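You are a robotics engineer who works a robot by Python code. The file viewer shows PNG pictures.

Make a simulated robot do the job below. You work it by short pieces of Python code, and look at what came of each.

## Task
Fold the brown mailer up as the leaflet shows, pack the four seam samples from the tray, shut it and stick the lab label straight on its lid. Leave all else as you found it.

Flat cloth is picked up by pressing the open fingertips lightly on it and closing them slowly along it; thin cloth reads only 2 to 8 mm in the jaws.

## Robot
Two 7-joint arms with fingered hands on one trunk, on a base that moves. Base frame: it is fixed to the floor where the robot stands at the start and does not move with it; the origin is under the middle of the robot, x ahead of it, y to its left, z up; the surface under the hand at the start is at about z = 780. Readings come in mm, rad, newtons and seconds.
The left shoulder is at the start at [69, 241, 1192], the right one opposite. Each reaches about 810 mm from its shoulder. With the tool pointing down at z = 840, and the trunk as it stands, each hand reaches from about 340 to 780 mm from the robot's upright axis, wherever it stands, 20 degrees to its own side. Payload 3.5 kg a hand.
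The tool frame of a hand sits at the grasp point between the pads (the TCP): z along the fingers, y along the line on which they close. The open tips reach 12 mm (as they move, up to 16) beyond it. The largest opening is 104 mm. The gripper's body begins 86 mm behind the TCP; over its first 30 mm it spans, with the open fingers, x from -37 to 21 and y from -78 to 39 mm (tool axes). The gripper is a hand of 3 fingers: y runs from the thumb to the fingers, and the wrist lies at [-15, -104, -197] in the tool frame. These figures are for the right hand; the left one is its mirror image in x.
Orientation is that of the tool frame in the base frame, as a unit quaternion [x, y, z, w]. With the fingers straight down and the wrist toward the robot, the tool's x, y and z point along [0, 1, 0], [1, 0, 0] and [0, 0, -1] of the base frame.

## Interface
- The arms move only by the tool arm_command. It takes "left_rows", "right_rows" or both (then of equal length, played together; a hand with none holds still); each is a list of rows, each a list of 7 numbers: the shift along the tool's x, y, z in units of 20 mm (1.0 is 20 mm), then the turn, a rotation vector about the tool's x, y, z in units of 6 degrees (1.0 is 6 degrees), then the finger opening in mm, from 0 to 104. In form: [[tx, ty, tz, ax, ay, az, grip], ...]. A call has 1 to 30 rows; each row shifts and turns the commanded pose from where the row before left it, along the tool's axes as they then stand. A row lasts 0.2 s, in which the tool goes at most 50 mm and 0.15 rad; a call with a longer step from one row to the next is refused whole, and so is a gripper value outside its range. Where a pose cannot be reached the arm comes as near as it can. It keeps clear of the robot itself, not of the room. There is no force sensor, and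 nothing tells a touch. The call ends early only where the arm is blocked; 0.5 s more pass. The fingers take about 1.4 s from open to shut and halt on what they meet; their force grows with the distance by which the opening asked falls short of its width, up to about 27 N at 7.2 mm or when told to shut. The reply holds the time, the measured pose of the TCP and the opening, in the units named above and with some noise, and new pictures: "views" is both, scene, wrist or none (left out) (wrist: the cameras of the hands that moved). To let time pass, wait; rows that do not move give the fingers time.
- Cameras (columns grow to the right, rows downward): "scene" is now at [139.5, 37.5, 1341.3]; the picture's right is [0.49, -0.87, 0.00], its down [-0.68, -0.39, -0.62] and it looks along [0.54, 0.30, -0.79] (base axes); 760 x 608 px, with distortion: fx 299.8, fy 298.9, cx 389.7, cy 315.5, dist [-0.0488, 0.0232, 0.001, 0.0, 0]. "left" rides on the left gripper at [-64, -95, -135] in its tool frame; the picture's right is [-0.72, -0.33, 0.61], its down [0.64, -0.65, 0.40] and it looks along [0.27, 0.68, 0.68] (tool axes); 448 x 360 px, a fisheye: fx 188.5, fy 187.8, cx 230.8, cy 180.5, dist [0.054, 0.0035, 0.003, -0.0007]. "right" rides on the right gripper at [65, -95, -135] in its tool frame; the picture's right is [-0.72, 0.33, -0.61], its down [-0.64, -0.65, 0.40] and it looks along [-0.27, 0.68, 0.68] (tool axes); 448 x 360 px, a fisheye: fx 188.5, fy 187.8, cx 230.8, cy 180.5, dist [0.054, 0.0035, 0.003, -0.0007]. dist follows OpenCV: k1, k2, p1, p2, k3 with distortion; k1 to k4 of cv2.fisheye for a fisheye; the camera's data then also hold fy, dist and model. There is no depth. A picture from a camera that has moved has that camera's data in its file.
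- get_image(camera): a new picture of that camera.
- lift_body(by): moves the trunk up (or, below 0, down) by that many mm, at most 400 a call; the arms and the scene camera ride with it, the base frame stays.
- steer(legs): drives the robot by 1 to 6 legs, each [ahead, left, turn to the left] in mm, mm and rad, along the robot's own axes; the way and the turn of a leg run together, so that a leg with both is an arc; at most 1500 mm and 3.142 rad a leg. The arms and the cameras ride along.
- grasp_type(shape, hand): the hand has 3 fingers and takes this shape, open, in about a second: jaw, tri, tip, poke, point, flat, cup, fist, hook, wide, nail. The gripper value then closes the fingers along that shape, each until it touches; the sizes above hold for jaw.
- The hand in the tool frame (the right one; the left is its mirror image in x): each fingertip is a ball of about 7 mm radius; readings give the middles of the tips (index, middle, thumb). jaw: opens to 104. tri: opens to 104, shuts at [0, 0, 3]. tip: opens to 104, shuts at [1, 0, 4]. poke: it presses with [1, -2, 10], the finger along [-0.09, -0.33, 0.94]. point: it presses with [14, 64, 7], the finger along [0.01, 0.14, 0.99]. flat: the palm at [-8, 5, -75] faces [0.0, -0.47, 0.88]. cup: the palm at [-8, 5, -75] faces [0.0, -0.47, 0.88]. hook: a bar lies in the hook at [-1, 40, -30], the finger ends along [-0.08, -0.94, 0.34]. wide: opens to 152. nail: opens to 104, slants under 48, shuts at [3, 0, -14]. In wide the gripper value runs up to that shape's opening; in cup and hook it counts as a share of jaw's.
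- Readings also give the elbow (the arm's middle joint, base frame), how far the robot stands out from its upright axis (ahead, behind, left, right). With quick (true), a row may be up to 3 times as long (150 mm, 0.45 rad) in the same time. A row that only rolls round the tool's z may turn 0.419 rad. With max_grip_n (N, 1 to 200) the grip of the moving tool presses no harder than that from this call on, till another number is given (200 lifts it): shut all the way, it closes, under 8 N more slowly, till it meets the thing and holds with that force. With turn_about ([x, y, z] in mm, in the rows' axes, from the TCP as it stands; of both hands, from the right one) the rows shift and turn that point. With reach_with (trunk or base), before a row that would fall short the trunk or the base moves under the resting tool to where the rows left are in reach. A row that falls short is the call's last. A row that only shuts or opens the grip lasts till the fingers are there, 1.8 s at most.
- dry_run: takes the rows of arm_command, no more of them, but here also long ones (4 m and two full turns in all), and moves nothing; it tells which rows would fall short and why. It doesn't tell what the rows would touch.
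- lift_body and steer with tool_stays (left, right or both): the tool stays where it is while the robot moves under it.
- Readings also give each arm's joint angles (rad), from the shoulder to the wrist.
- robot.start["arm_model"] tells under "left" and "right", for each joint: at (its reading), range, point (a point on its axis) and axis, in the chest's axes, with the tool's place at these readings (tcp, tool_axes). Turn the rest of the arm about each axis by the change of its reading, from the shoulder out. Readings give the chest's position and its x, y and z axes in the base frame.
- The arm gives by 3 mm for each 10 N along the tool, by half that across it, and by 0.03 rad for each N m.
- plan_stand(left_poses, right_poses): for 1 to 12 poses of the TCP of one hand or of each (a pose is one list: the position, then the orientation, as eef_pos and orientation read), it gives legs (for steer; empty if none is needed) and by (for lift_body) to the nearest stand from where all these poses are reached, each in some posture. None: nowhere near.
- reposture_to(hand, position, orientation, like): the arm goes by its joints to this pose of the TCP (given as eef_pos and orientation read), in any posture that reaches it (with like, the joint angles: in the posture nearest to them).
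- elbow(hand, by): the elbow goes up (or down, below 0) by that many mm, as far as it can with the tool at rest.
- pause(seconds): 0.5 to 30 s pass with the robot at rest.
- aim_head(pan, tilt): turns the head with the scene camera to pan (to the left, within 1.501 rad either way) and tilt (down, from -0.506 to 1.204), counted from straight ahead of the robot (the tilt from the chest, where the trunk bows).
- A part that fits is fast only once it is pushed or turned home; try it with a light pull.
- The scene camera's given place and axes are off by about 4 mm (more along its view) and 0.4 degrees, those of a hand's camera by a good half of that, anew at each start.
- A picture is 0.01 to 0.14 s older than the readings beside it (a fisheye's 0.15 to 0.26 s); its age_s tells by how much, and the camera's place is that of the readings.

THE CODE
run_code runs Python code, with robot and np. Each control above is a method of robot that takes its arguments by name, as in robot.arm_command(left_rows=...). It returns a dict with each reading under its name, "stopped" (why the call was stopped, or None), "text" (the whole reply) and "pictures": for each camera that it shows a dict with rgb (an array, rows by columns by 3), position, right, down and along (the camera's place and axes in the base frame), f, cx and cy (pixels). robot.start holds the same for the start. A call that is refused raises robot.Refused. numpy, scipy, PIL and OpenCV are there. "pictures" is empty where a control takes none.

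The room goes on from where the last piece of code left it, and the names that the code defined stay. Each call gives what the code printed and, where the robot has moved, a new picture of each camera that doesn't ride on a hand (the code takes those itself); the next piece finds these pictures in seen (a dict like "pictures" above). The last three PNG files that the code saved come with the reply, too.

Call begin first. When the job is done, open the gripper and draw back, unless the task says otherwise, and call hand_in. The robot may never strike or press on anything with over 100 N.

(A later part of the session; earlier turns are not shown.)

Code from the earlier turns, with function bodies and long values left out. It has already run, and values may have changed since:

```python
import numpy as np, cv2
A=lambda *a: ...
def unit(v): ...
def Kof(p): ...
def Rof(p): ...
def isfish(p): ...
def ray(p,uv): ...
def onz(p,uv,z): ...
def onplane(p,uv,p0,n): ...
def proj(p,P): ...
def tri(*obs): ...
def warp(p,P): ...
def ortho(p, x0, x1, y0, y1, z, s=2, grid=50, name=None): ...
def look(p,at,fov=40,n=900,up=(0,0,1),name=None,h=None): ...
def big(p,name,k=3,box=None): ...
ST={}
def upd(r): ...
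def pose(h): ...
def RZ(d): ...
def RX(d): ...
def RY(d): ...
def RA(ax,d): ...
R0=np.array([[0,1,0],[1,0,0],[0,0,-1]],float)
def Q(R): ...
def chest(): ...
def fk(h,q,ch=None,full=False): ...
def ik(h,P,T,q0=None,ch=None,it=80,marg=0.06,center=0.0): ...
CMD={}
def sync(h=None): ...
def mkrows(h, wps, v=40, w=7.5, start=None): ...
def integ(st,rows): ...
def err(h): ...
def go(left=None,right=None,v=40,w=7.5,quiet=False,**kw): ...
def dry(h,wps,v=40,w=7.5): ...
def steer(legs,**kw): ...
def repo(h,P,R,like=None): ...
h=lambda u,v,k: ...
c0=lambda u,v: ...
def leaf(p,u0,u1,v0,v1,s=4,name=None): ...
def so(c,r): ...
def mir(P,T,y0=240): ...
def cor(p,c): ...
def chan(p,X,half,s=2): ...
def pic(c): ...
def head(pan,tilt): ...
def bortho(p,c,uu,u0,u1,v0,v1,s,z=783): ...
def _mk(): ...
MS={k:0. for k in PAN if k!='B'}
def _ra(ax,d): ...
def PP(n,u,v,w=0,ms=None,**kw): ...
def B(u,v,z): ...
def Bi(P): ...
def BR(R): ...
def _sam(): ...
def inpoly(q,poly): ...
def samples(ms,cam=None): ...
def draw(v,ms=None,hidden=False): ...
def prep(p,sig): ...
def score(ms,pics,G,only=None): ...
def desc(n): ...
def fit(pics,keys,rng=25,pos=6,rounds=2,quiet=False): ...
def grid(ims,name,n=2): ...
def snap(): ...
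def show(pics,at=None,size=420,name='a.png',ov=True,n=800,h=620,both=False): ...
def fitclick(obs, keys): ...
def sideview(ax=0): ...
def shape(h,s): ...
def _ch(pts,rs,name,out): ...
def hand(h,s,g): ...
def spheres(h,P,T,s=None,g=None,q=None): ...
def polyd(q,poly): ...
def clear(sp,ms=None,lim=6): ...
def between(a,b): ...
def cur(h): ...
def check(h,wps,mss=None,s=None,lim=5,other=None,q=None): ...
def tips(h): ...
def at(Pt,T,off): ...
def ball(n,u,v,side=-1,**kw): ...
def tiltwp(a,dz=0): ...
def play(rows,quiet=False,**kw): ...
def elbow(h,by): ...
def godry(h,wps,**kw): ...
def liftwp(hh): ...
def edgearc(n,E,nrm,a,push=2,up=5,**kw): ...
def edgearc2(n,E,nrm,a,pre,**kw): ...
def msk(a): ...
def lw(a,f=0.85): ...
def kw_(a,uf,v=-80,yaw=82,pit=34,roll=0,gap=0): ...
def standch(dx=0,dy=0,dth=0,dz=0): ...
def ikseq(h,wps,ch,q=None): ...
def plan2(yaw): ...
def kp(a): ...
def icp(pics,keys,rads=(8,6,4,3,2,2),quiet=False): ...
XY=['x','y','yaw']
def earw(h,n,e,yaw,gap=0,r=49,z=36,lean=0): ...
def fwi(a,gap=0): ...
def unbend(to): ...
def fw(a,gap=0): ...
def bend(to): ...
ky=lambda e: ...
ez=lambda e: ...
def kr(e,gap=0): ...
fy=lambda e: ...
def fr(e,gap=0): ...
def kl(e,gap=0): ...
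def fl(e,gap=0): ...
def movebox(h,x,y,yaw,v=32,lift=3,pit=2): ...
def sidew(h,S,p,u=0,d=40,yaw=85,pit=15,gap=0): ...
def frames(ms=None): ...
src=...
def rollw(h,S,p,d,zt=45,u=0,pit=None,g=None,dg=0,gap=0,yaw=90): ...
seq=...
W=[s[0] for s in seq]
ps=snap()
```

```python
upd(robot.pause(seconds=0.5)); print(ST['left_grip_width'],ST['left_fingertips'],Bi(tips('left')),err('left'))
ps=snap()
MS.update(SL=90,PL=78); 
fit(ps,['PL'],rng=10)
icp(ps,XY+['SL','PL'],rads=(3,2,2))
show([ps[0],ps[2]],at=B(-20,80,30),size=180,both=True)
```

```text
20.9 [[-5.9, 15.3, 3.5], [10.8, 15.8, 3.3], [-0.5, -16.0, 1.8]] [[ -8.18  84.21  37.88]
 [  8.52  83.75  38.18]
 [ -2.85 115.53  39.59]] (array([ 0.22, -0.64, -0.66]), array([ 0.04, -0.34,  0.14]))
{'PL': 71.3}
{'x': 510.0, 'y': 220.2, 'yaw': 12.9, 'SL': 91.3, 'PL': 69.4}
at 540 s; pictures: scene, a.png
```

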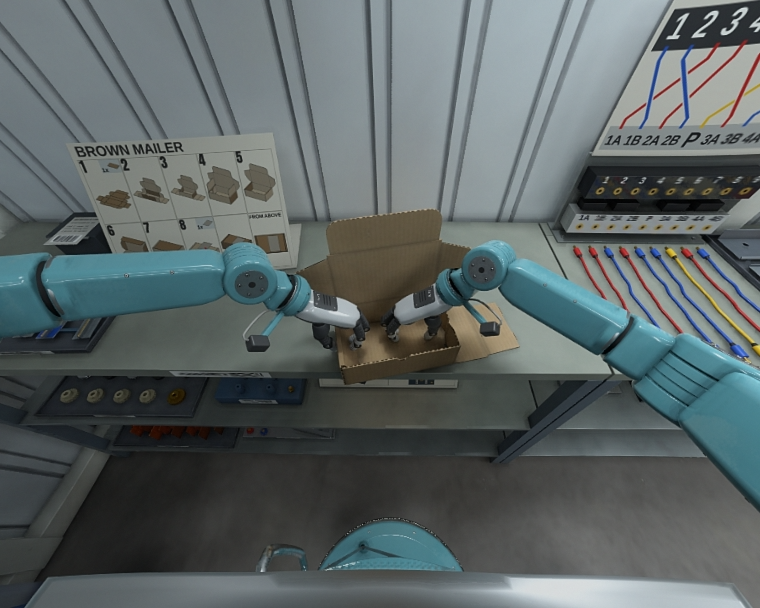

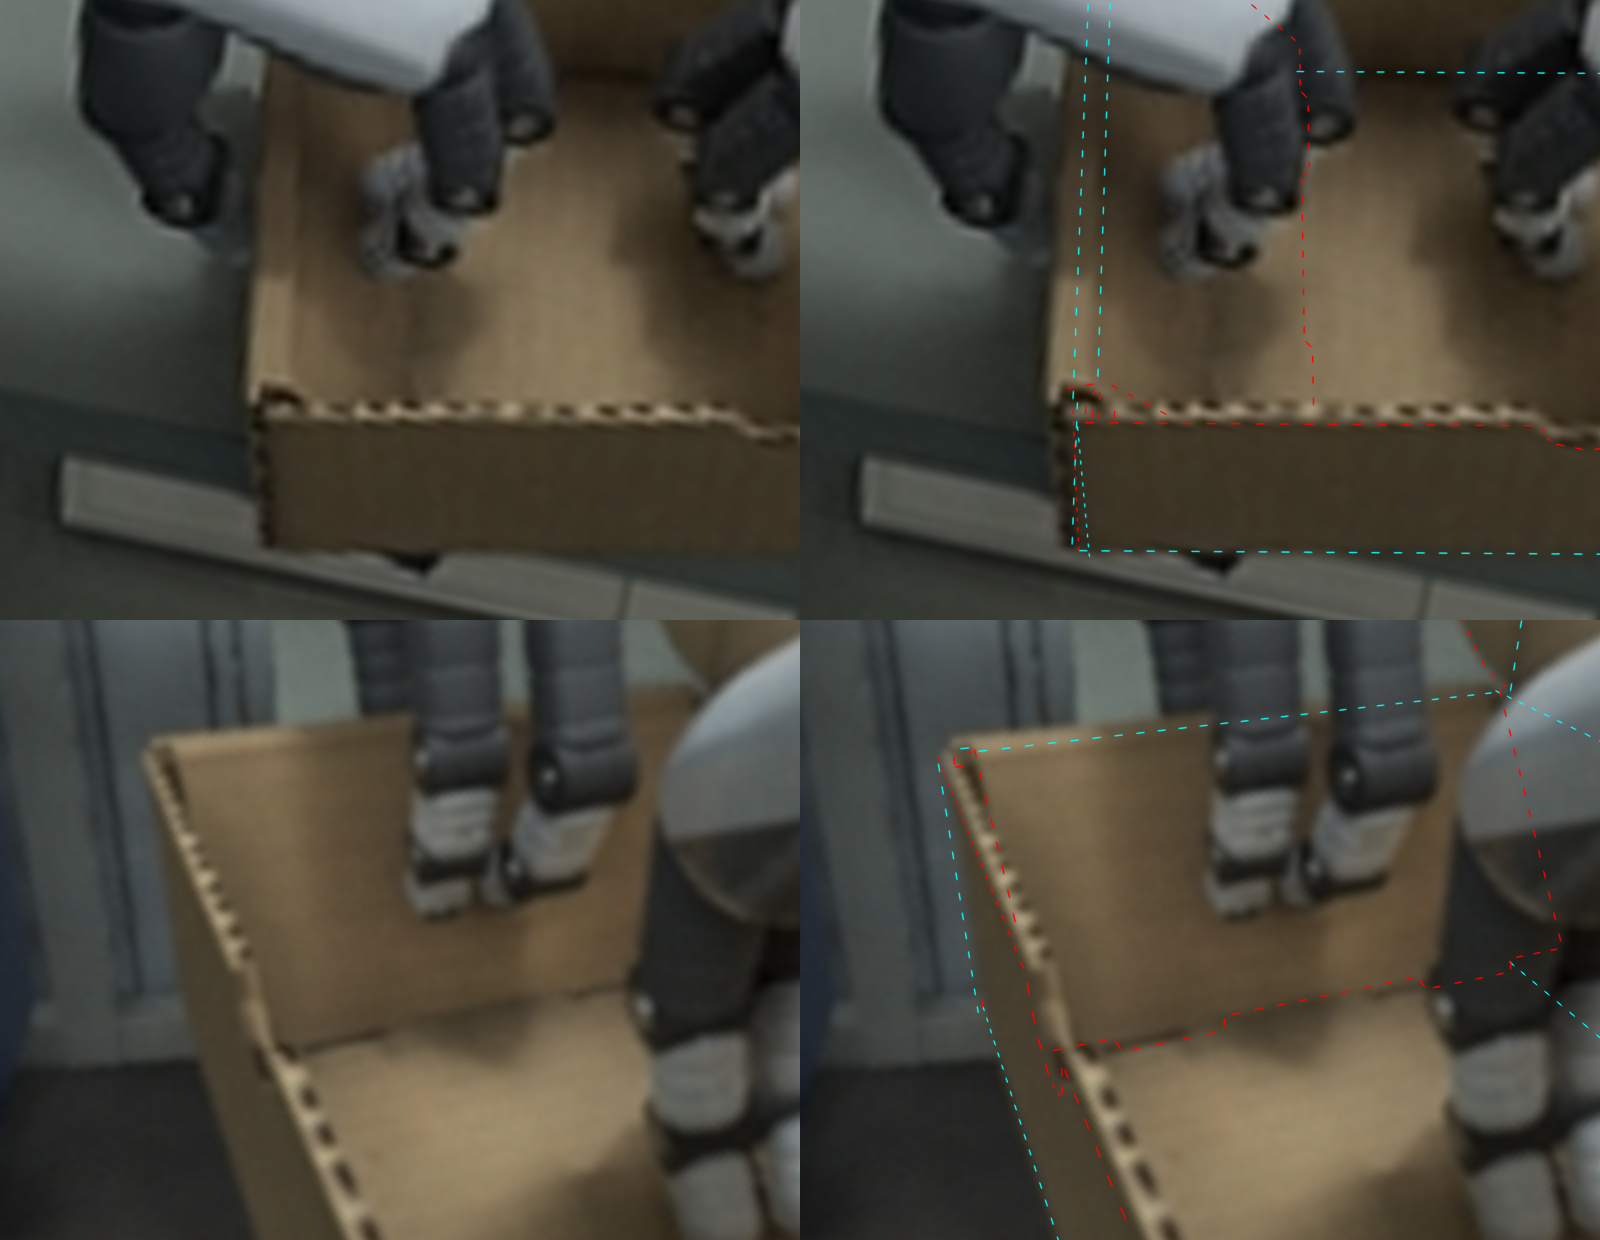

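```python
MS.update(SL=90,PL=84)
(P,T,g),m=rollw('left',90,90,36,zt=34,pit=0)
go(left=[(P,T,10,3),(P,T,4,2),(P,T,4,4)])
upd(robot.pause(seconds=1)); print(ST['left_grip_width'],ST['left_fingertips'],Bi(tips('left')),err('left'))
ps=snap(); MS.update(SL=90,PL=90)
show([ps[0],ps[2]],at=B(-20,80,30),size=180,both=True)
```

```text
left [ -3.4  102.14  41.9 ] err [-0.35 -2.5   4.7 ] [-0.29 -0.49  0.11] g 17.3
17.3 [[-4.9, 15.0, 3.1], [10.4, 15.6, 3.6], [-0.4, -14.1, 2.1]] [[ -8.38  87.13  38.94]
 [  6.92  86.53  38.52]
 [ -3.89 116.24  39.65]] (array([-0.45, -2.5 ,  4.7 ]), array([-0.53, -0.41,  0.  ]))
at 544 s; pictures: scene, a.png
```

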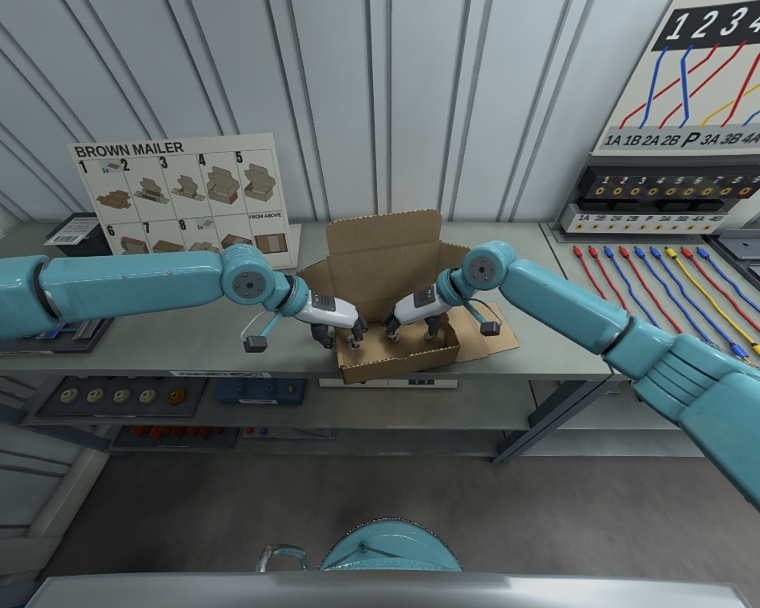

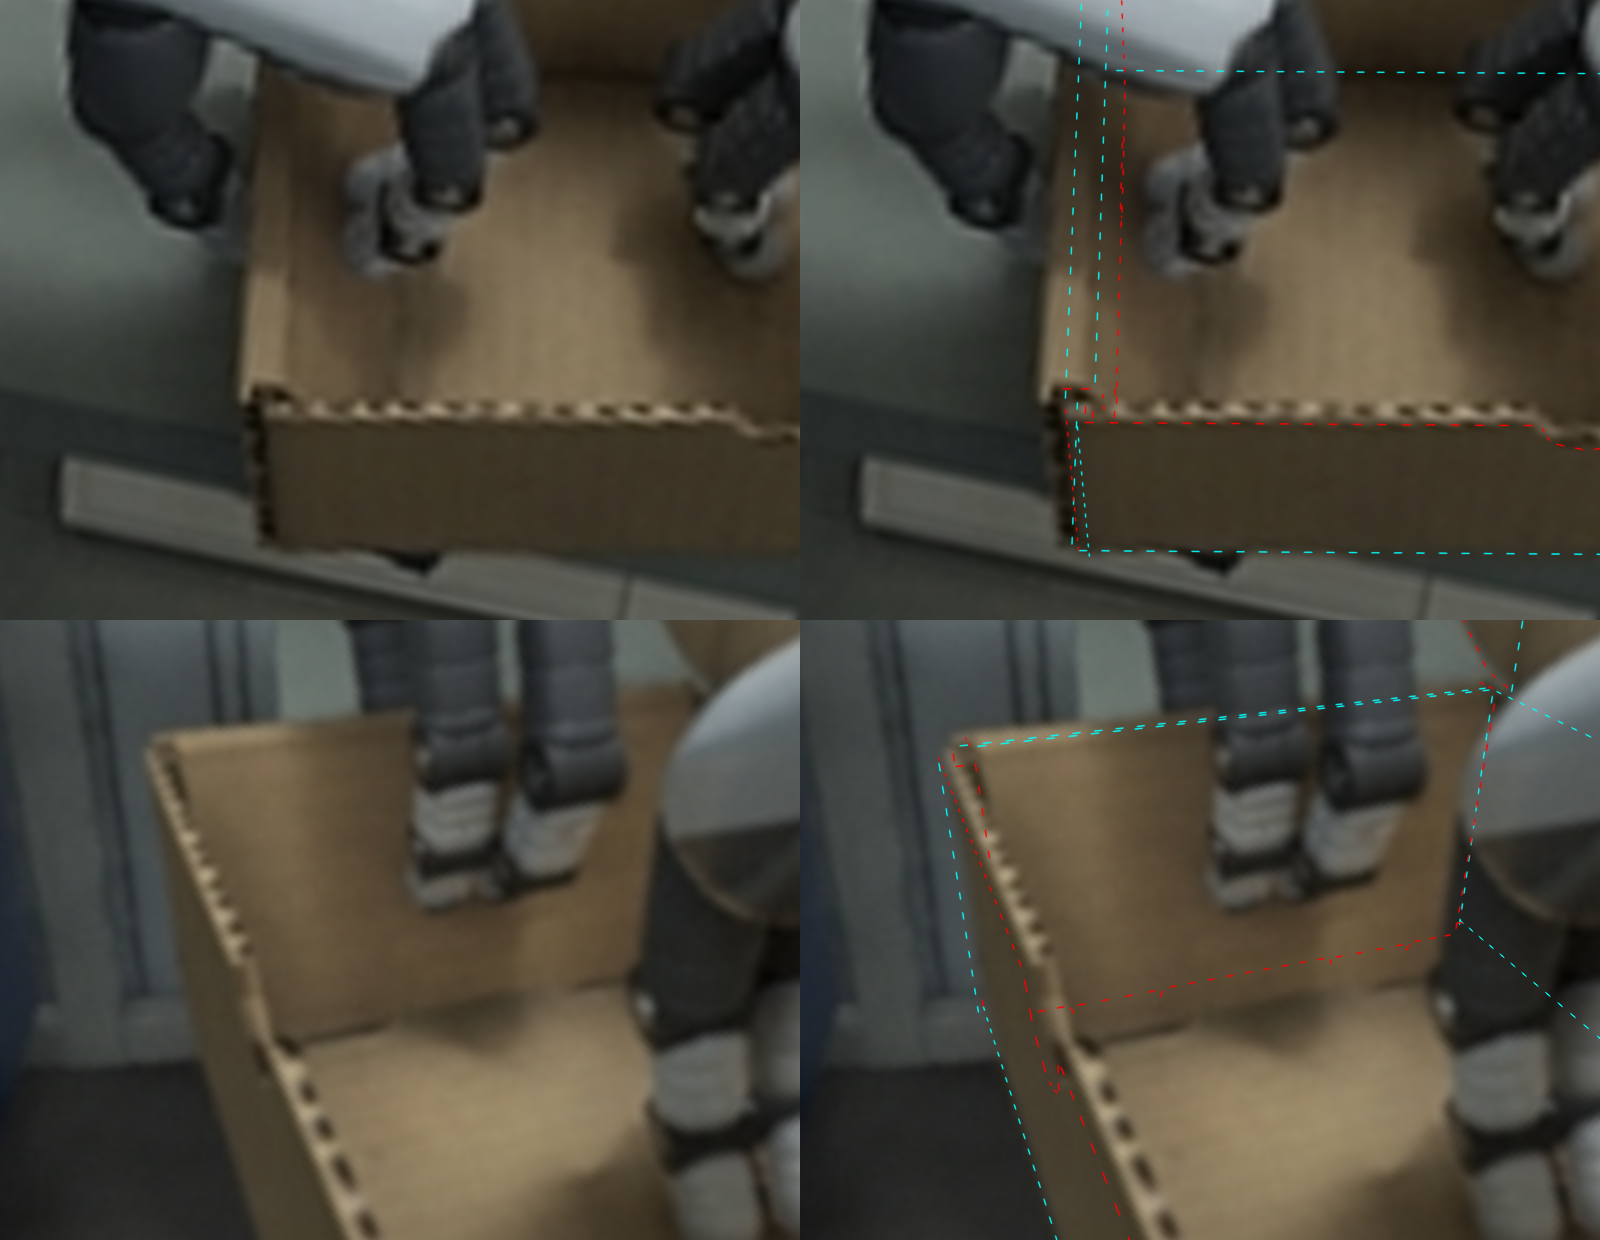

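```python
for dz in (3,5.5,7.5):
    go(left=[(P+A(0,0,dz),T,4,2)])
    upd(robot.pause(seconds=0.5)); print(dz,ST['left_grip_width'],Bi(tips('left')).ravel(),err('left')[0],err('right')[0])
ps=snap()
show([ps[0],ps[2]],at=B(-20,80,30),size=180,both=True)
```

```text
left [ -3.53 102.48  42.2 ] err [-0.55 -2.2   2.  ] [-0.3  -0.38  0.  ] g 17.2
3 17.1 [ -8.39  87.56  39.14   7.01  87.47  39.43  -3.89 116.67  40.03] [-0.55 -2.1   2.  ] [1.79 1.13 6.6 ]
left [ -3.29 103.97  40.5 ] err [-0.65 -0.7  -2.2 ] [-0.09 -0.24  0.  ] g 16.7
5.5 16.4 [ -7.2   92.73  39.13   8.6   91.33  39.33  -1.3  117.53  40.28] [-0.25  1.1  -0.6 ] [1.99 1.13 6.3 ]
left [ -3.3  105.71  42.9 ] err [-1.05  1.   -1.8 ] [ 0.14 -0.22  0.24] g 11.3
7.5 11.1 [ -8.42  96.34  41.18   8.09  95.21  41.65  -2.8  115.67  41.2 ] [-1.25  0.7  -1.6 ] [2.99 1.13 7.8 ]
at 550 s; pictures: scene, a.png
```

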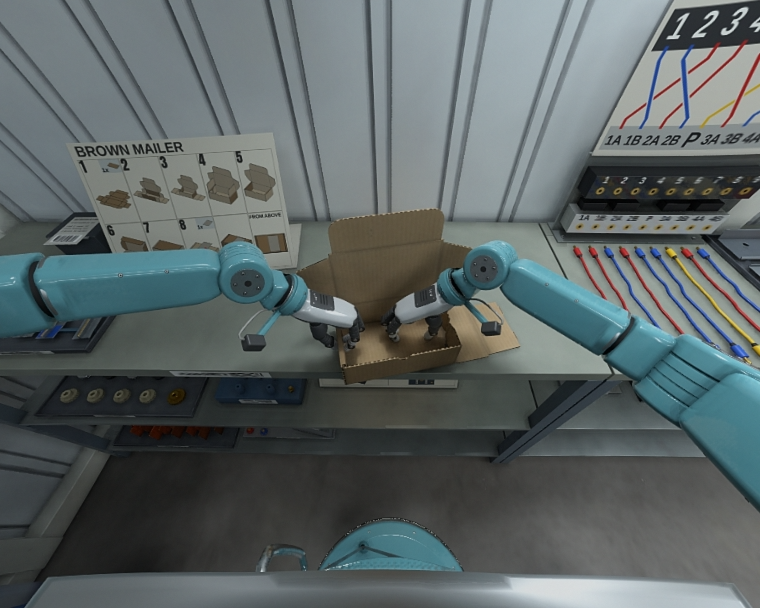

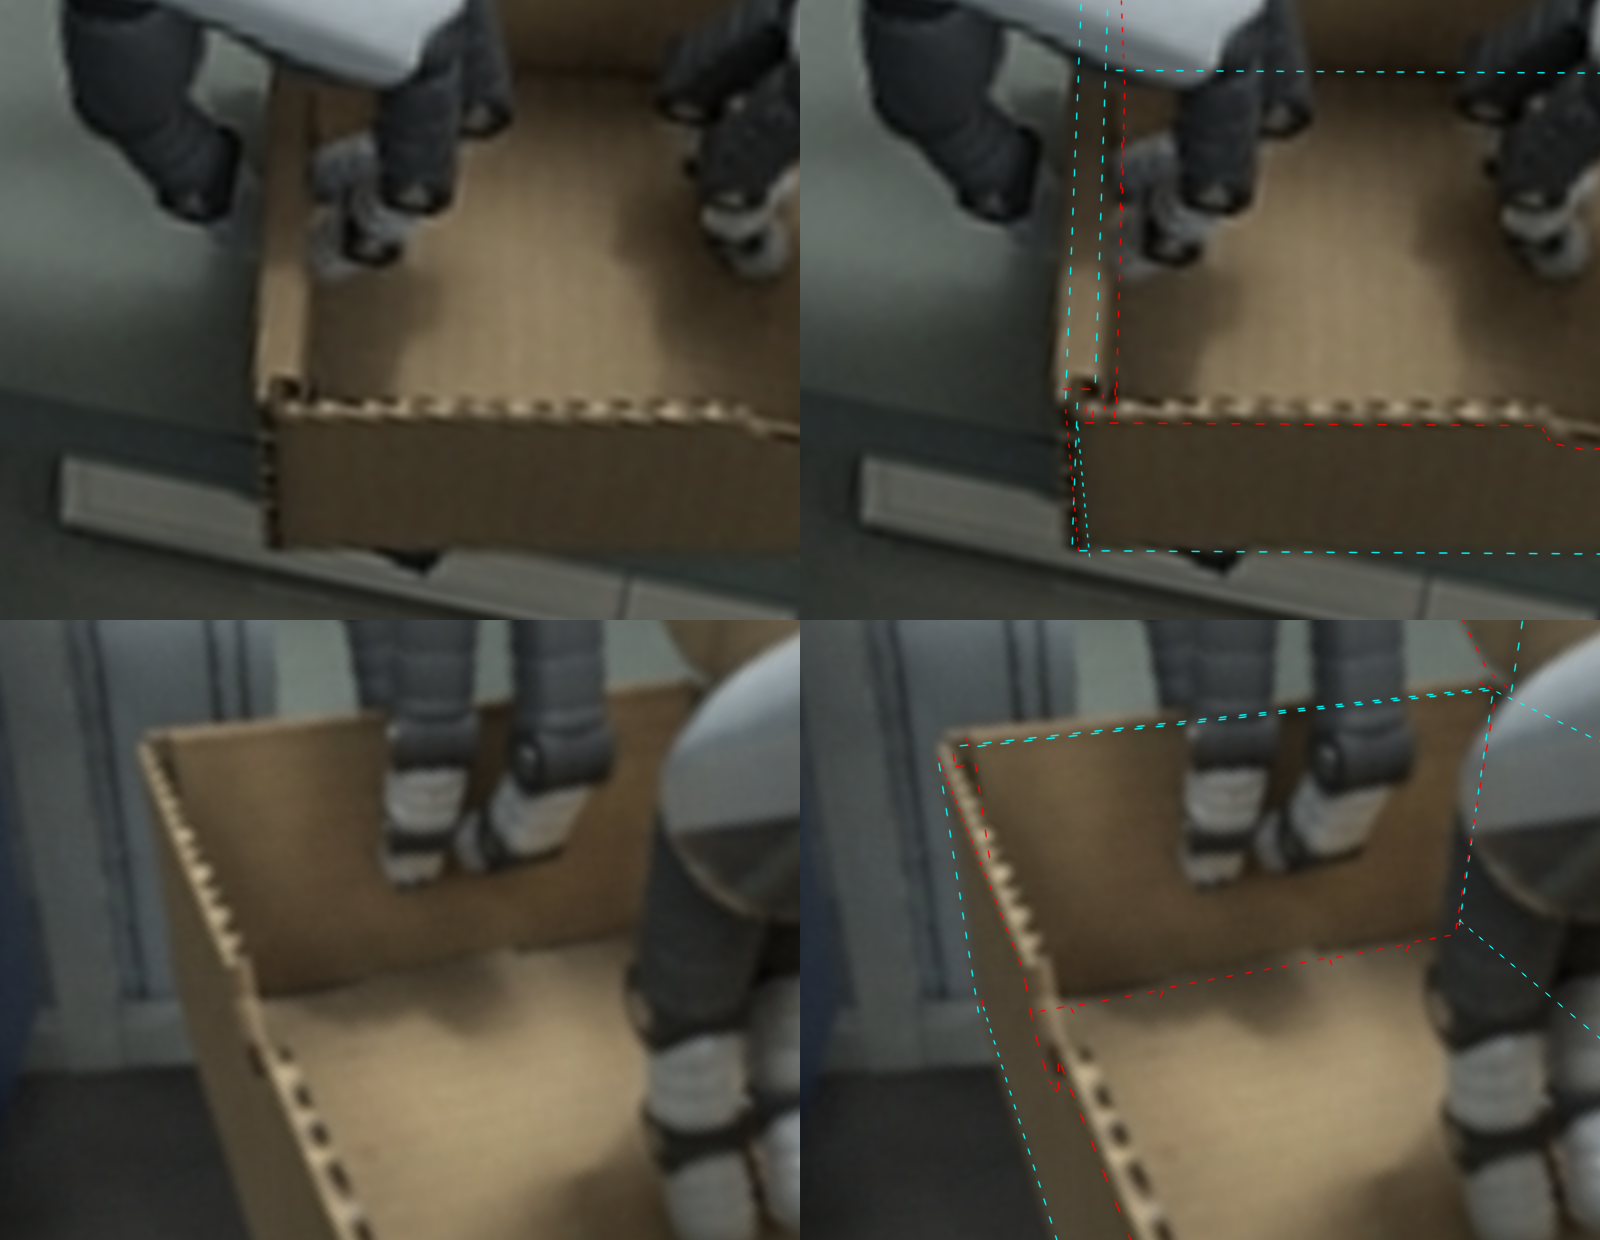

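```python
for dz in (4,1):
    go(left=[(P+A(0,0,dz),T,4,2)])
    upd(robot.pause(seconds=0.5)); print(dz,ST['left_grip_width'],Bi(tips('left')).ravel(),err('left')[0],err('right')[0])
go(left=[(P+A(0,0,3),T,4,1),(P+A(0,0,3),T,45,4),(P+A(0,0,3),T,45,2)])
go(left=[(P+A(0,0,75),T,45)])
ps=snap()
icp(ps,XY+['SL','F','K'],rads=(3,2,2))
show(ps,at=B(-10,80,30),size=220,both=True)
```

```text
left [ -4.03 104.75  42.3 ] err [-1.55 -0.1   1.1 ] [ 0.03 -0.23  0.23] g 10.0
4 10.0 [ -9.48  95.87  38.48   5.81  95.73  40.74  -2.46 115.    40.  ] [-1.75 -0.1   0.9 ] [2.59 1.93 6.8 ]
left [ -2.5  104.71  41.7 ] err [-0.05  0.2   3.5 ] [ 0.03 -0.23  0.11] g 9.4
1 8.4 [ -8.67  96.93  39.68   7.43  96.56  40.64  -0.41 115.84  40.2 ] [0.25 0.3  3.6 ] [1.69 0.63 7.9 ]
left [ -2.69 105.26  40.3 ] err [-0.35  0.7   0.1 ] [ 0.13 -0.1   0.11] g 44.5
left [ -4.38 106.37 111.6 ] err [-2.25  1.4  -0.6 ] [ 0.14 -0.21  0.11] g 44.5
{'x': 511.2, 'y': 220.4, 'yaw': 12.8, 'SL': 89.7, 'F': 87.1, 'K': 89.7}
at 557 s; pictures: scene, a.png
```

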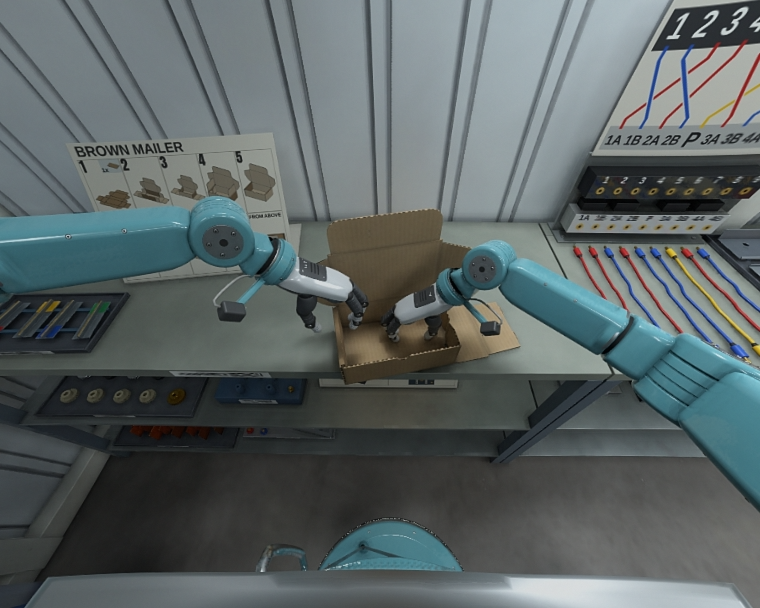

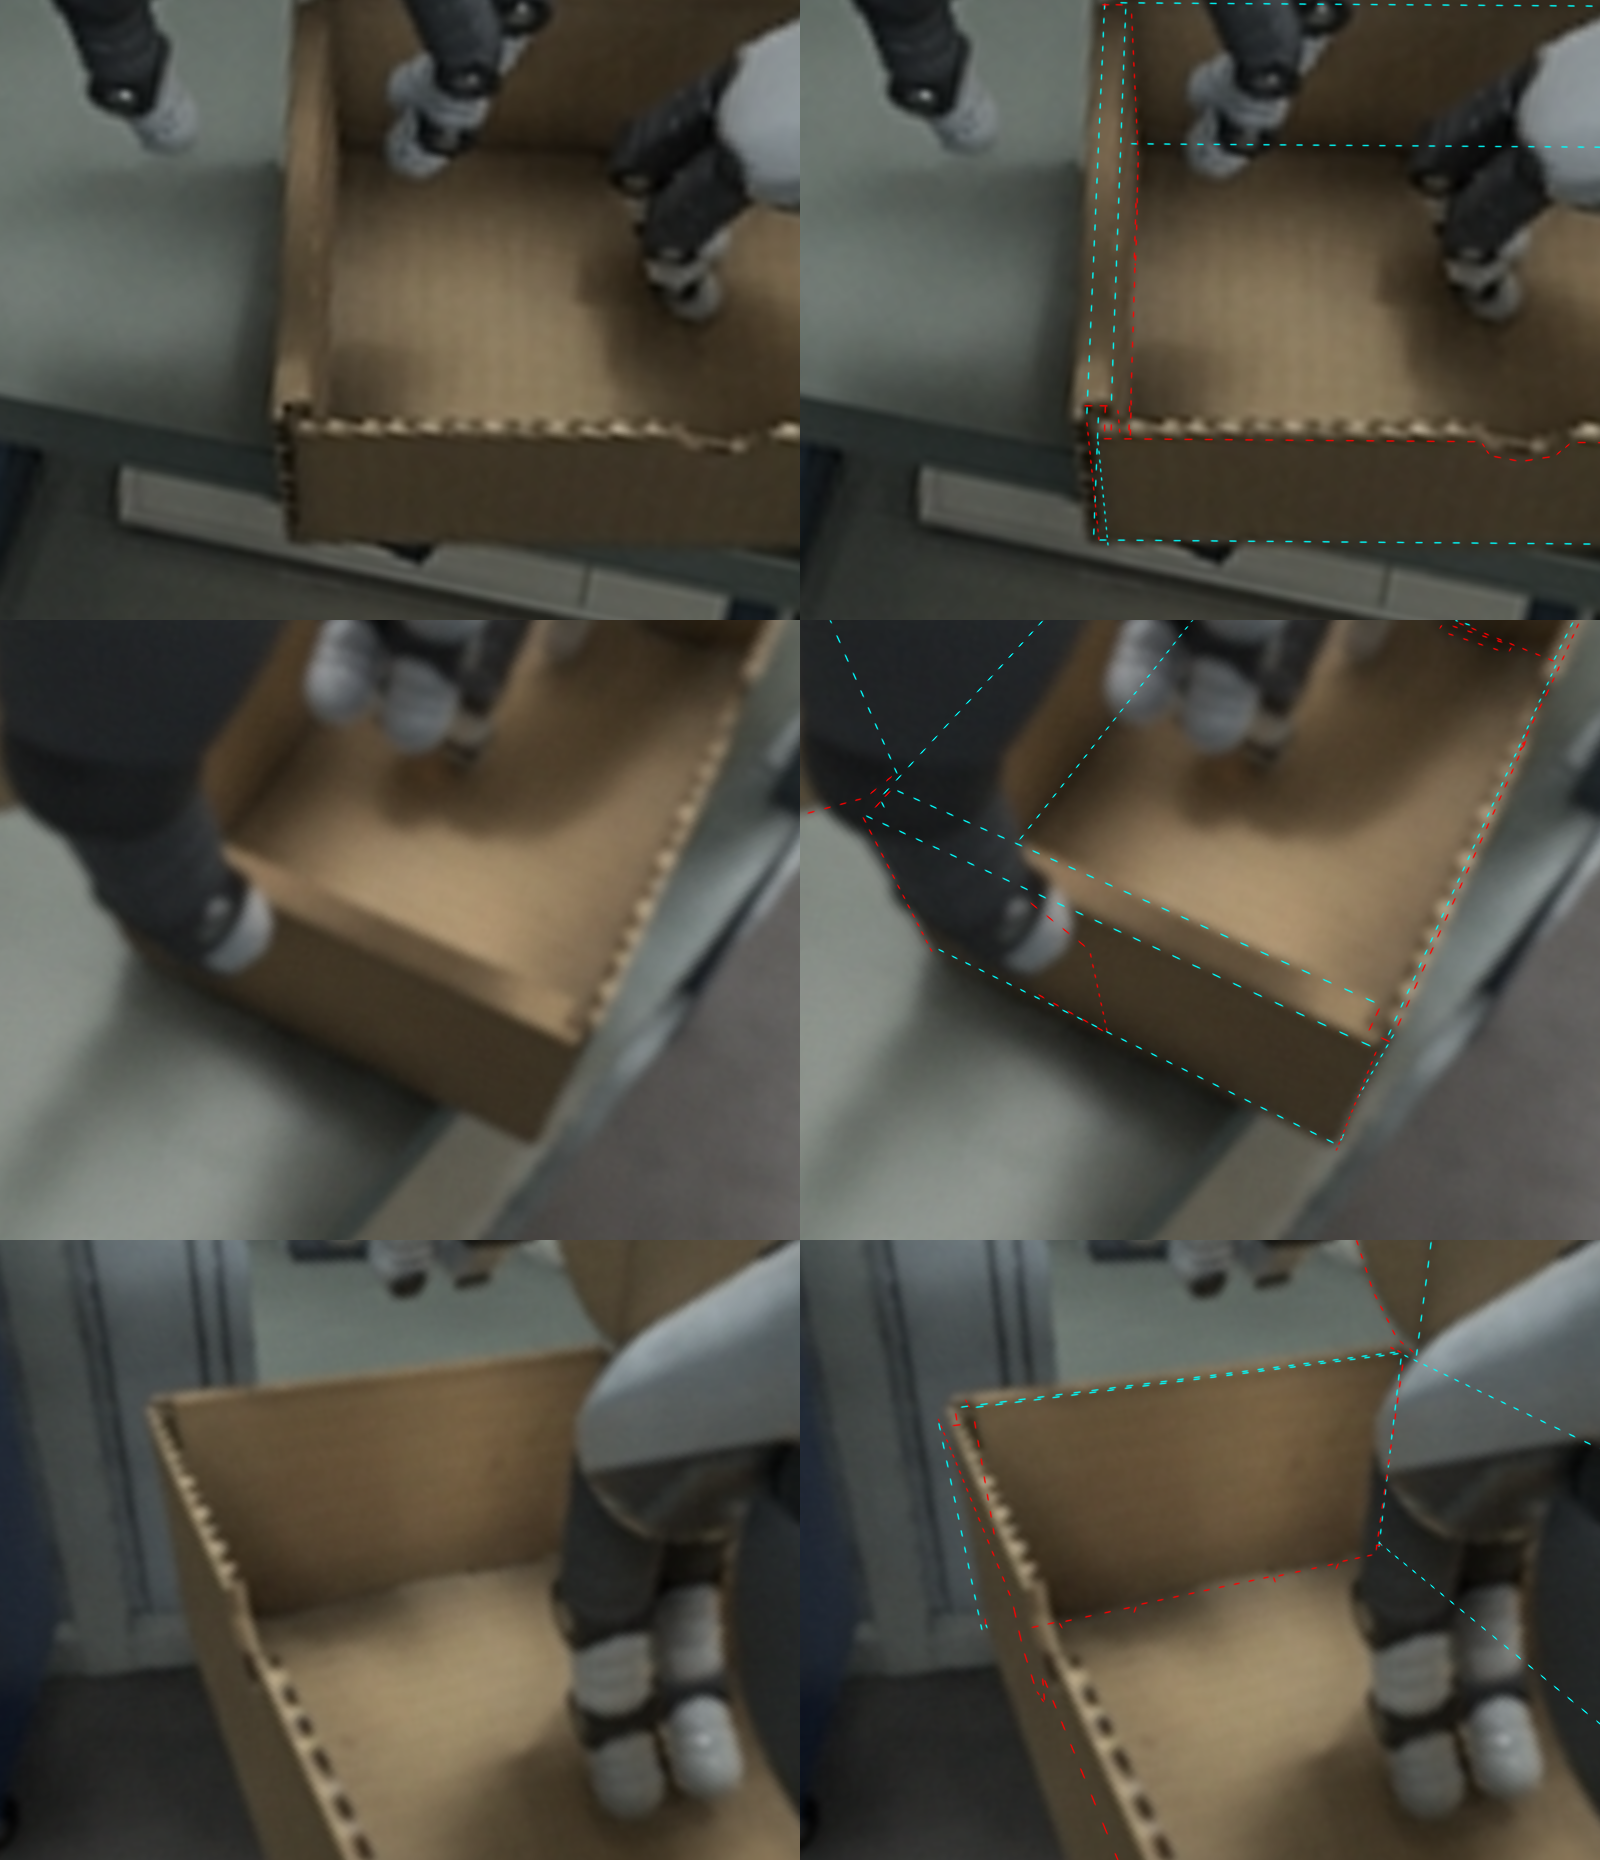

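```python
P,T=CMD['right']
wps=[(P+A(0,0,40),T),(P+A(-8,0,110),T),(P+A(-40,-130,150),T)]
check('right',wps)
godry('right',wps)
def grasp_side(h,u=0,z=45,yaw=90):
    s=1 if h=='left' else -1
    T=BR(RZ(-s*yaw)@R0); return B(u-2.5,s*104.7,z),T
def carry(h,P,T,x,y,yaw,n=6,dz=0):
    loc=Bi(P); Tl=RZ(-MS['yaw'])@T; out=[]
    for t in np.linspace(0,1,n+1)[1:]:
        X=MS['x']+(x-MS['x'])*t; Y=MS['y']+(y-MS['y'])*t; w=MS['yaw']+(yaw-MS['yaw'])*t
        out.append((A(X,Y,780+dz)+RZ(w)@loc,RZ(w)@Tl))
    return out
P,T=grasp_side('left')
wps=[(P,T,40)]+carry('left',P,T,511,224,-13)
print(dry('left',wps))
q=check('left',wps,lim=-100); print(q,fk('left',q,None,True)[2][3])
```

```text
0  {} (49.2, 'middle', 'middle')
1  {} (28.5, 'middle', 'middle')
2  {} (161.1, 'middle', 'middle')
right [ -63.31 -154.69  163.6 ] err [-0.91  0.53  4.6 ] [ 0.08 -0.1  -0.24] g 50.5
every row is in reach
left fingertips at the last pose, as now bent (base frame): [[519.0, 300.0, 820.0], [536.0, 296.0, 820.0], [538.0, 356.0, 821.0]]
0  {} (182.8, 'palm', 'middle')
1  {} (185.2, 'palm', 'middle')
2  {} (187.3, 'palm', 'middle')
3  {} (188.4, 'middle', 'middle')
4  {} (188.9, 'middle', 'middle')
5  {} (189.1, 'middle', 'middle')
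6  {} (189.2, 'middle', 'middle')
[ 1.5   0.54 -1.61  1.31  2.03 -1.07 -1.23] [ 359.01  597.41 1085.2 ]
at 559 s; pictures: scene
```

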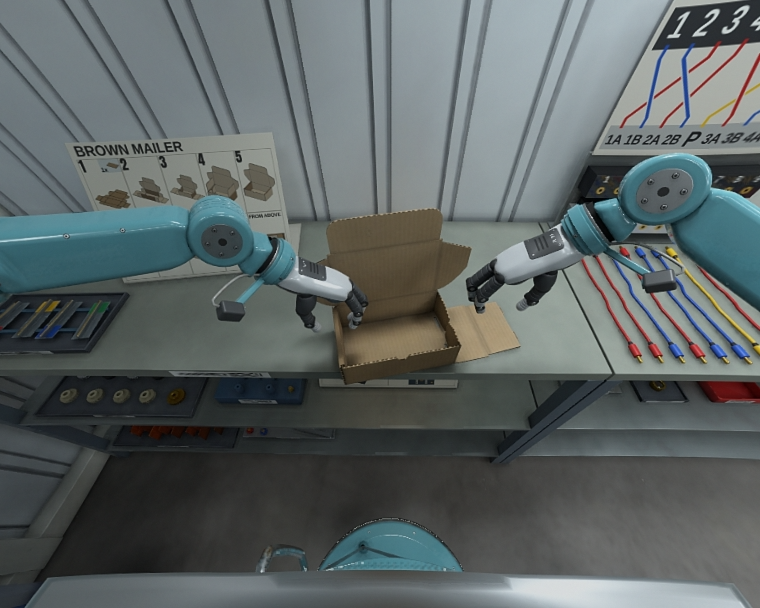

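```python
P,T=grasp_side('left')
go(left=[(P+A(0,0,40),T,40),(P,T,40),(P,T,3,5),(P,T,3,3)],v=25)
wps=carry('left',P,T,511,224,-14,n=10,dz=0.5)
print(check('left',wps[-1:],[dict(x=511,y=224,yaw=-14)],lim=40))
go(left=wps)
MS.update(x=511,y=224,yaw=-14)
ps=snap()
fit(ps,XY,pos=14)
icp(ps,XY+['F','K','FR','KR','SR'],rads=(5,3,2,2))
show(ps)
```

```text
left [ -2.97 104.27  44.2 ] err [-0.36 -0.52 -0.8 ] [ 0.01 -0.11  0.22] g 11.2
0  {'ttip-B': 32.3, 'itip-B': 31.0, 'mtip-B': 32.0, 'itip-FL': -1.1, 'mtip-FL': 8.1, 'thumb-FL': 8.7, 'ttip-FL': 0.4, 'middle-FL': 15.5, 'index-FL': 3.0, 'itip-KL': 8.3, 'mtip-KL': 1.8, 'thumb-KL': 8.4, 'ttip-KL': 0.2, 'middle-KL': 12.7, 'index-KL': 11.3, 'wrist-WL': 27.4, 'palm-WL': 38.8, 'itip-SL': 2.7, 'mtip-SL': 2.8, 'thumb-SL': 2.2, 'ttip-SL': -4.3, 'middle-SL': 13.7, 'index-SL': 6.8, 'itip-PL': 8.3, 'mtip-PL': 11.8, 'thumb-PL': 3.9, 'ttip-PL': 4.2, 'middle-PL': 11.3, 'index-PL': 3.5, 'itip-IL': -4.8, 'mtip-IL': -4.7, 'thumb-IL': 9.7, 'ttip-IL': 3.2, 'middle-IL': 6.2, 'index-IL': -0.7, 'ttip-table': 35.2, 'itip-table': 34.2, 'mtip-table': 35.2} (191.1, 'middle', 'middle')
[ 1.51  0.53 -1.62  1.29  2.05 -1.08 -1.26]
left [46.49 96.77 44.  ] err [ 1.3  -1.19 -1.5 ] [-0.36 -0.07 -0.14] g 10.5
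{'x': 518.0, 'y': 219.0, 'yaw': -8.9}
{'x': 518.7, 'y': 219.4, 'yaw': -9.0, 'F': 88.5, 'K': 89.7, 'FR': 88.3, 'KR': 84.3, 'SR': 1.1}
at 566 s; pictures: scene, a.png
```

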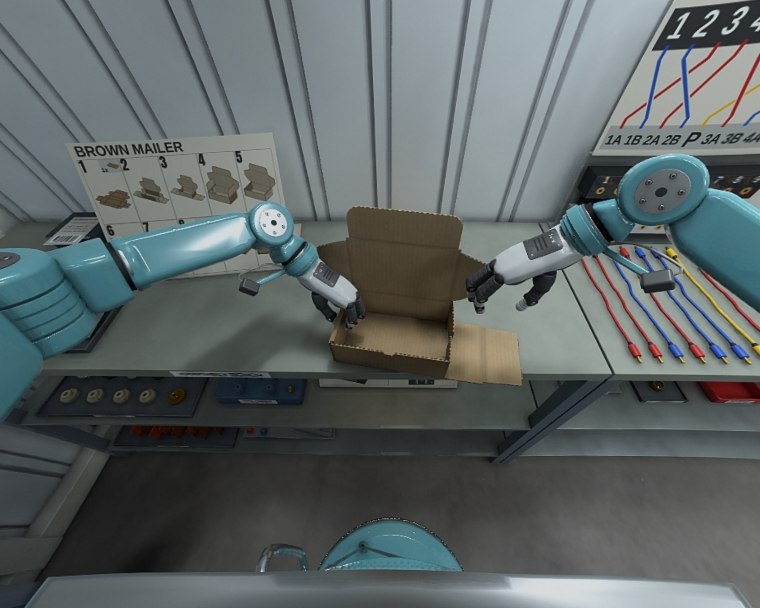

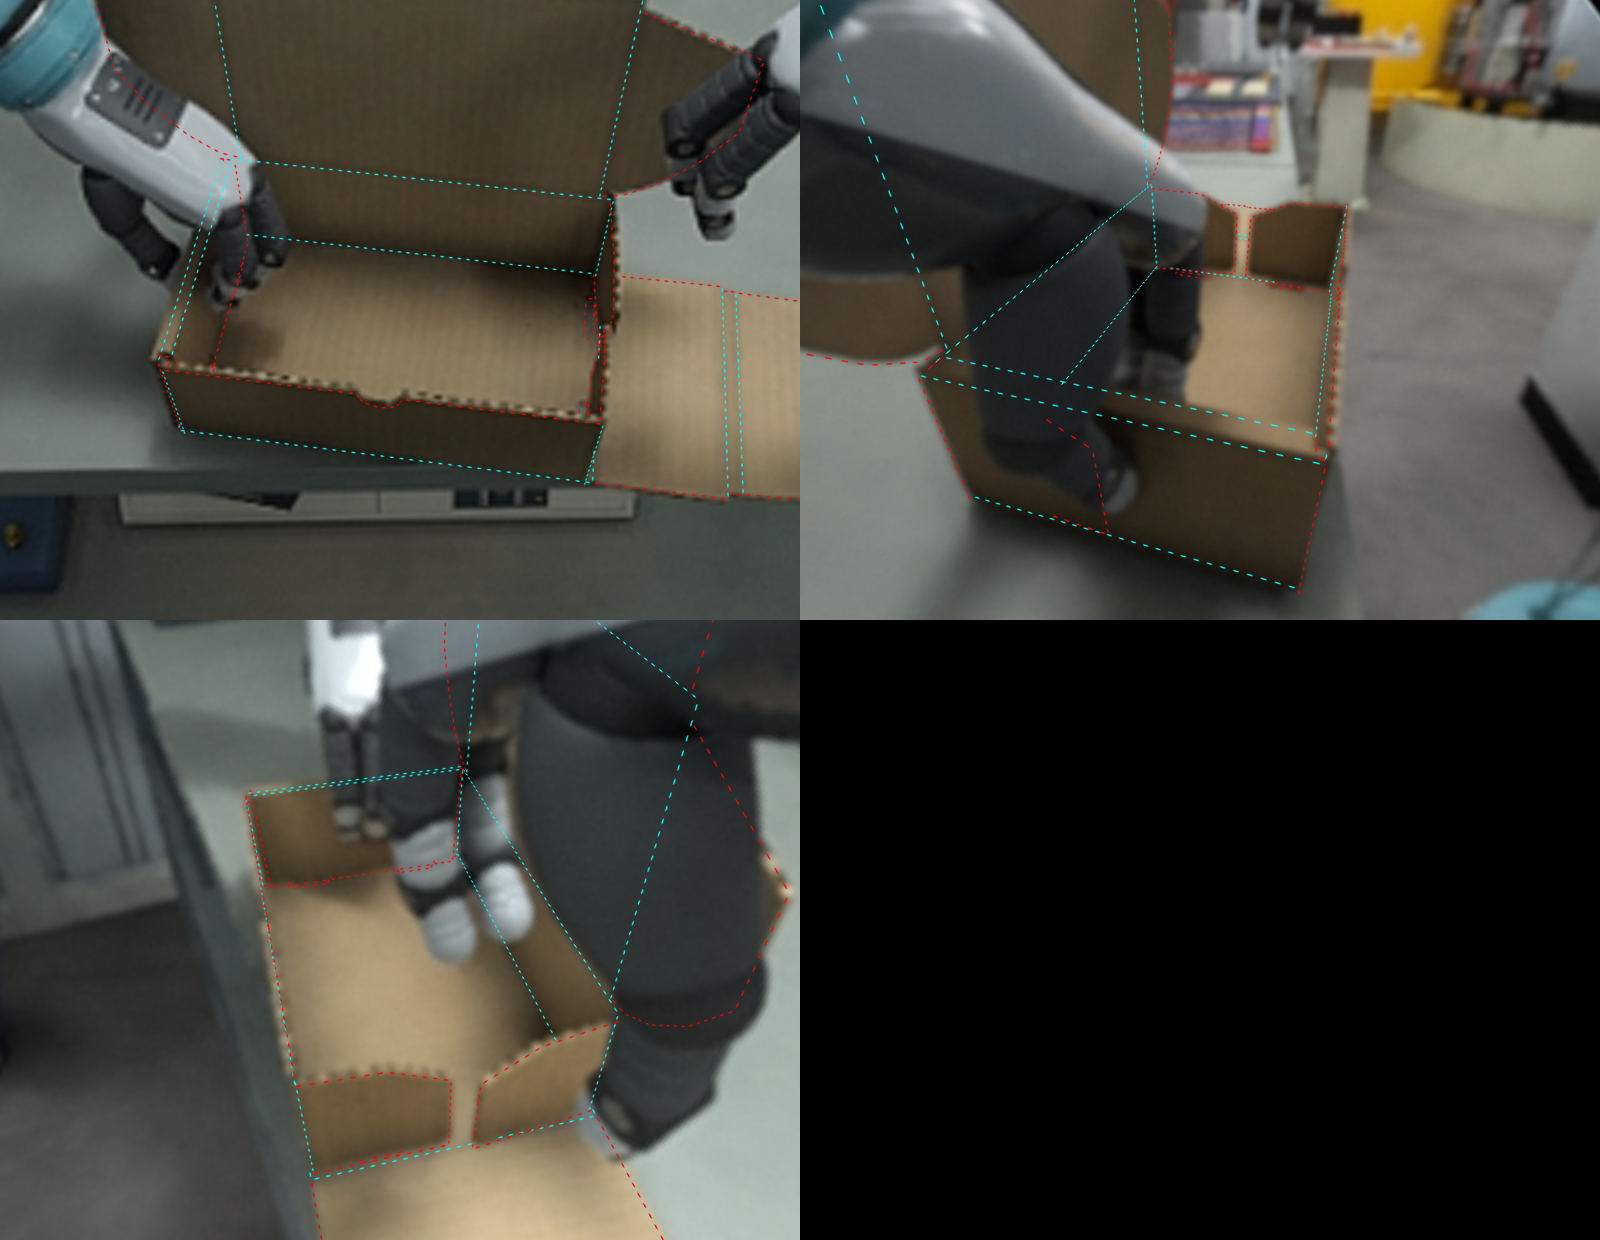

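```python
P,T=CMD['left']
go(left=carry('left',P,T,507,221,-12.5,n=4))
P,T=CMD['left']
go(left=[(P,T,45,4),(P,T,50,2),(P+A(0,0,55),T,50)])
MS.update(x=507,y=221,yaw=-12)
ps=snap(); fit(ps,XY,pos=8); icp(ps,XY,rads=(4,3,2))
THL=BR(RY(-6)@RZ(-78)@R0)
wps=[(B(8,40,95),THL,50),(B(8,40,25),THL,50),(B(8,40,9.5),THL,50,3)]
check('left',wps,lim=8); print(dry('left',wps))
```

```text
left [ -5.85 107.37  43.9 ] err [ 0.99 -0.22 -1.6 ] [-0.24 -0.08  0.02] g 10.5
left [ -7.87 106.74  99.5 ] err [-1.11 -0.52 -1.  ] [-0.15 -0.21  0.02] g 49.3
{'x': 505.4, 'y': 221.6, 'yaw': -12.8}
{'x': 505.6, 'y': 221.8, 'yaw': -12.9}
0  {} (105.1, 'middle', 'middle')
1  {} (134.5, 'palm', 'middle')
2  {'ttip-B': -4.7, 'itip-B': -4.9, 'mtip-B': -2.2, 'ttip-table': -1.5, 'itip-table': -1.7, 'mtip-table': 1.0} (142.0, 'palm', 'middle')
every row is in reach
left fingertips at the last pose, as now bent (base frame): [[516.0, 228.0, 785.0], [532.0, 227.0, 788.0], [523.0, 293.0, 785.0]]
at 571 s; pictures: scene
```

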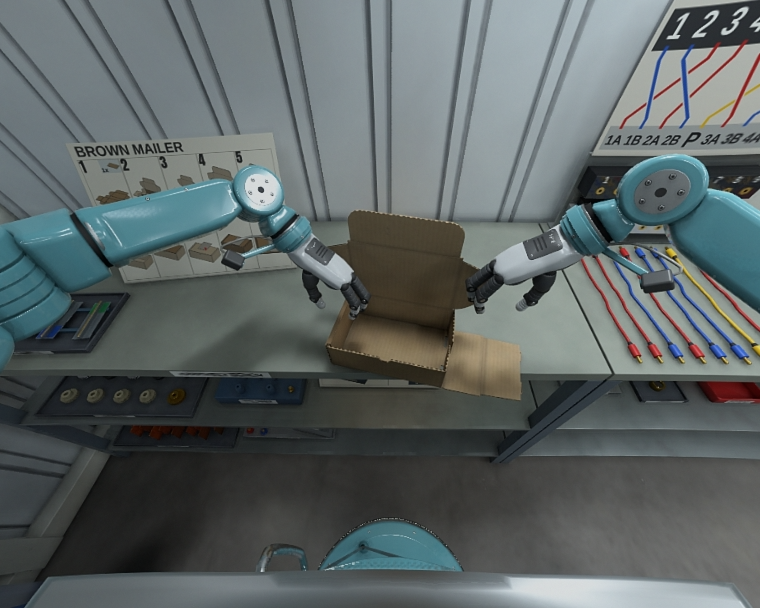

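```python
go(left=wps,v=30)
MS.update(SR=0,PR=0)
par=[(0,0,-38,42,15,25),(5,2,-38,42,15,11),(12,4,-36,42,15,5),(25,8,-20,40,15,0),(35,10,-5,40,15,0),(45,11,5,40,15,0),(55,12,10,40,15,0),(65,13,10,40,15,0),(75,8,10,40,15,0),(90,10,10,40,12,0),(90,25,10,40,5,0),(90,44,10,40,-7,0),(88,60,10,40,-19,0)]
seq=[sidew('right',S,p,u,d,pit=pit,gap=gap) for S,p,u,d,pit,gap in par]
print(seq[0])
W=[s[0] for s in seq]
pre=[(W[0][0]+RZ(MS['yaw'])@A(-15,-60,90),W[0][1]),(W[0][0]+RZ(MS['yaw'])@A(-15,-60,0),W[0][1])]
check('right',pre+W,[{},{}]+[s[1] for s in seq],s='flat',lim=6)
print(dry('right',pre+W))
```

```text
left [ 7.72 38.84 16.4 ] err [-0.53 -1.07  6.9 ] [ 0.37 -0.22  0.08] g 50.1
((array([378.62, -77.24, 704.82]), array([[-0.95,  0.3 ,  0.08],
       [ 0.31,  0.92,  0.25],
       [ 0.  ,  0.26, -0.97]]), 104), {'SR': 0, 'PR': 0, 'IR': 0})
0  {} (268.7, 'mtip', 'index')
1  {} (280.9, 'mtip', 'index')
2  {'middle-IR': 5.4} (222.1, 'mtip', 'index')
3  {'mtip-IR': 3.3, 'middle-IR': -1.2, 'index-IR': 5.7} (216.1, 'mtip', 'index')
4  {'mtip-IR': 0.8, 'middle-IR': -1.0, 'itip-IR': 5.5, 'index-IR': 5.5} (209.3, 'mtip', 'index')
5  {'middle-IR': 2.7, 'itip-IR': 5.3, 'mtip-IR': 0.0} (190.4, 'mtip', 'index')
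6  {'mtip-IR': 0.0} (176.8, 'mtip', 'middle')
7  {'mtip-IR': 0.0} (162.6, 'mtip', 'middle')
8  {'mtip-IR': -0.0} (147.6, 'mtip', 'middle')
9  {'mtip-IR': 0.0} (131.6, 'mtip', 'middle')
10  {'mtip-IR': 0.0} (122.4, 'mtip', 'middle')
11  {'mtip-IR': -0.0} (93.9, 'mtip', 'middle')
12  {'mtip-IR': 0.0} (71.1, 'mtip', 'middle')
13  {'itip-IR': 4.5, 'mtip-IR': 0.0} (46.1, 'mtip', 'middle')
14  {'itip-IR': 2.3, 'mtip-IR': 0.0} (41.4, 'mtip', 'middle')
every row is in reach
right fingertips at the last pose, as now bent (base frame): [[462.0, 92.0, 847.0], [479.0, 87.0, 847.0], [448.0, 32.0, 869.0]]
at 573 s; pictures: scene
```

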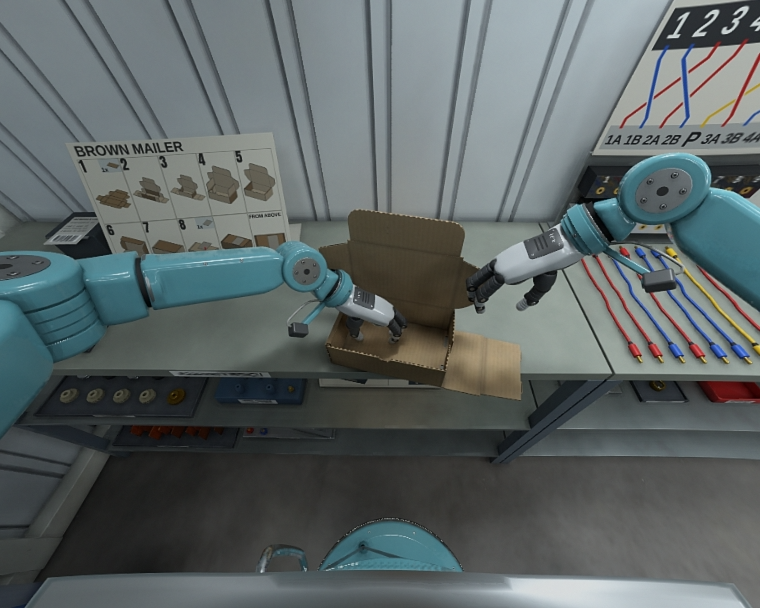

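```python
sync('right'); P,T=CMD['right']
go(right=[(P+A(-60,-110,0),T)])
shape('right','flat')
go(right=pre,v=35)
go(right=[W[0]],v=20)
ps=snap(); icp(ps,XY+['SR','PR'],rads=(4,3,2))
print(Bi(tips('right')),tips('right'))
show(ps,at=B(-20,-170,10),size=350)
```

```text
right [ -17.34 -287.53  163.7 ] err [ 1.5 -0.4  0.1] [ 0.   -0.11 -0.  ] g 50.7
right flat 95.8 [[12.0, 93.1, -21.9], [-10.8, 102.9, -17.2], [45.4, 53.0, -45.3]]
right [ -72.89 -379.82  -77.2 ] err [-0.64  0.1  -2.02] [-0.04 -0.32  0.06] g 0.0
right [ -55.07 -319.95  -79.  ] err [ 2.08 -0.66 -3.82] [-0.15 -0.19  0.09] g 0.0
{'x': 506.0, 'y': 222.0, 'yaw': -13.1, 'SR': 0.1, 'PR': 0.5}
[[ -58.77 -233.41  -30.97]
 [ -34.88 -226.3   -37.58]
 [ -91.34 -275.29  -19.42]] [[395.86   8.01 749.03]
 [420.74   9.52 742.42]
 [354.65 -25.4  760.58]]
at 580 s; pictures: scene, a.png
```

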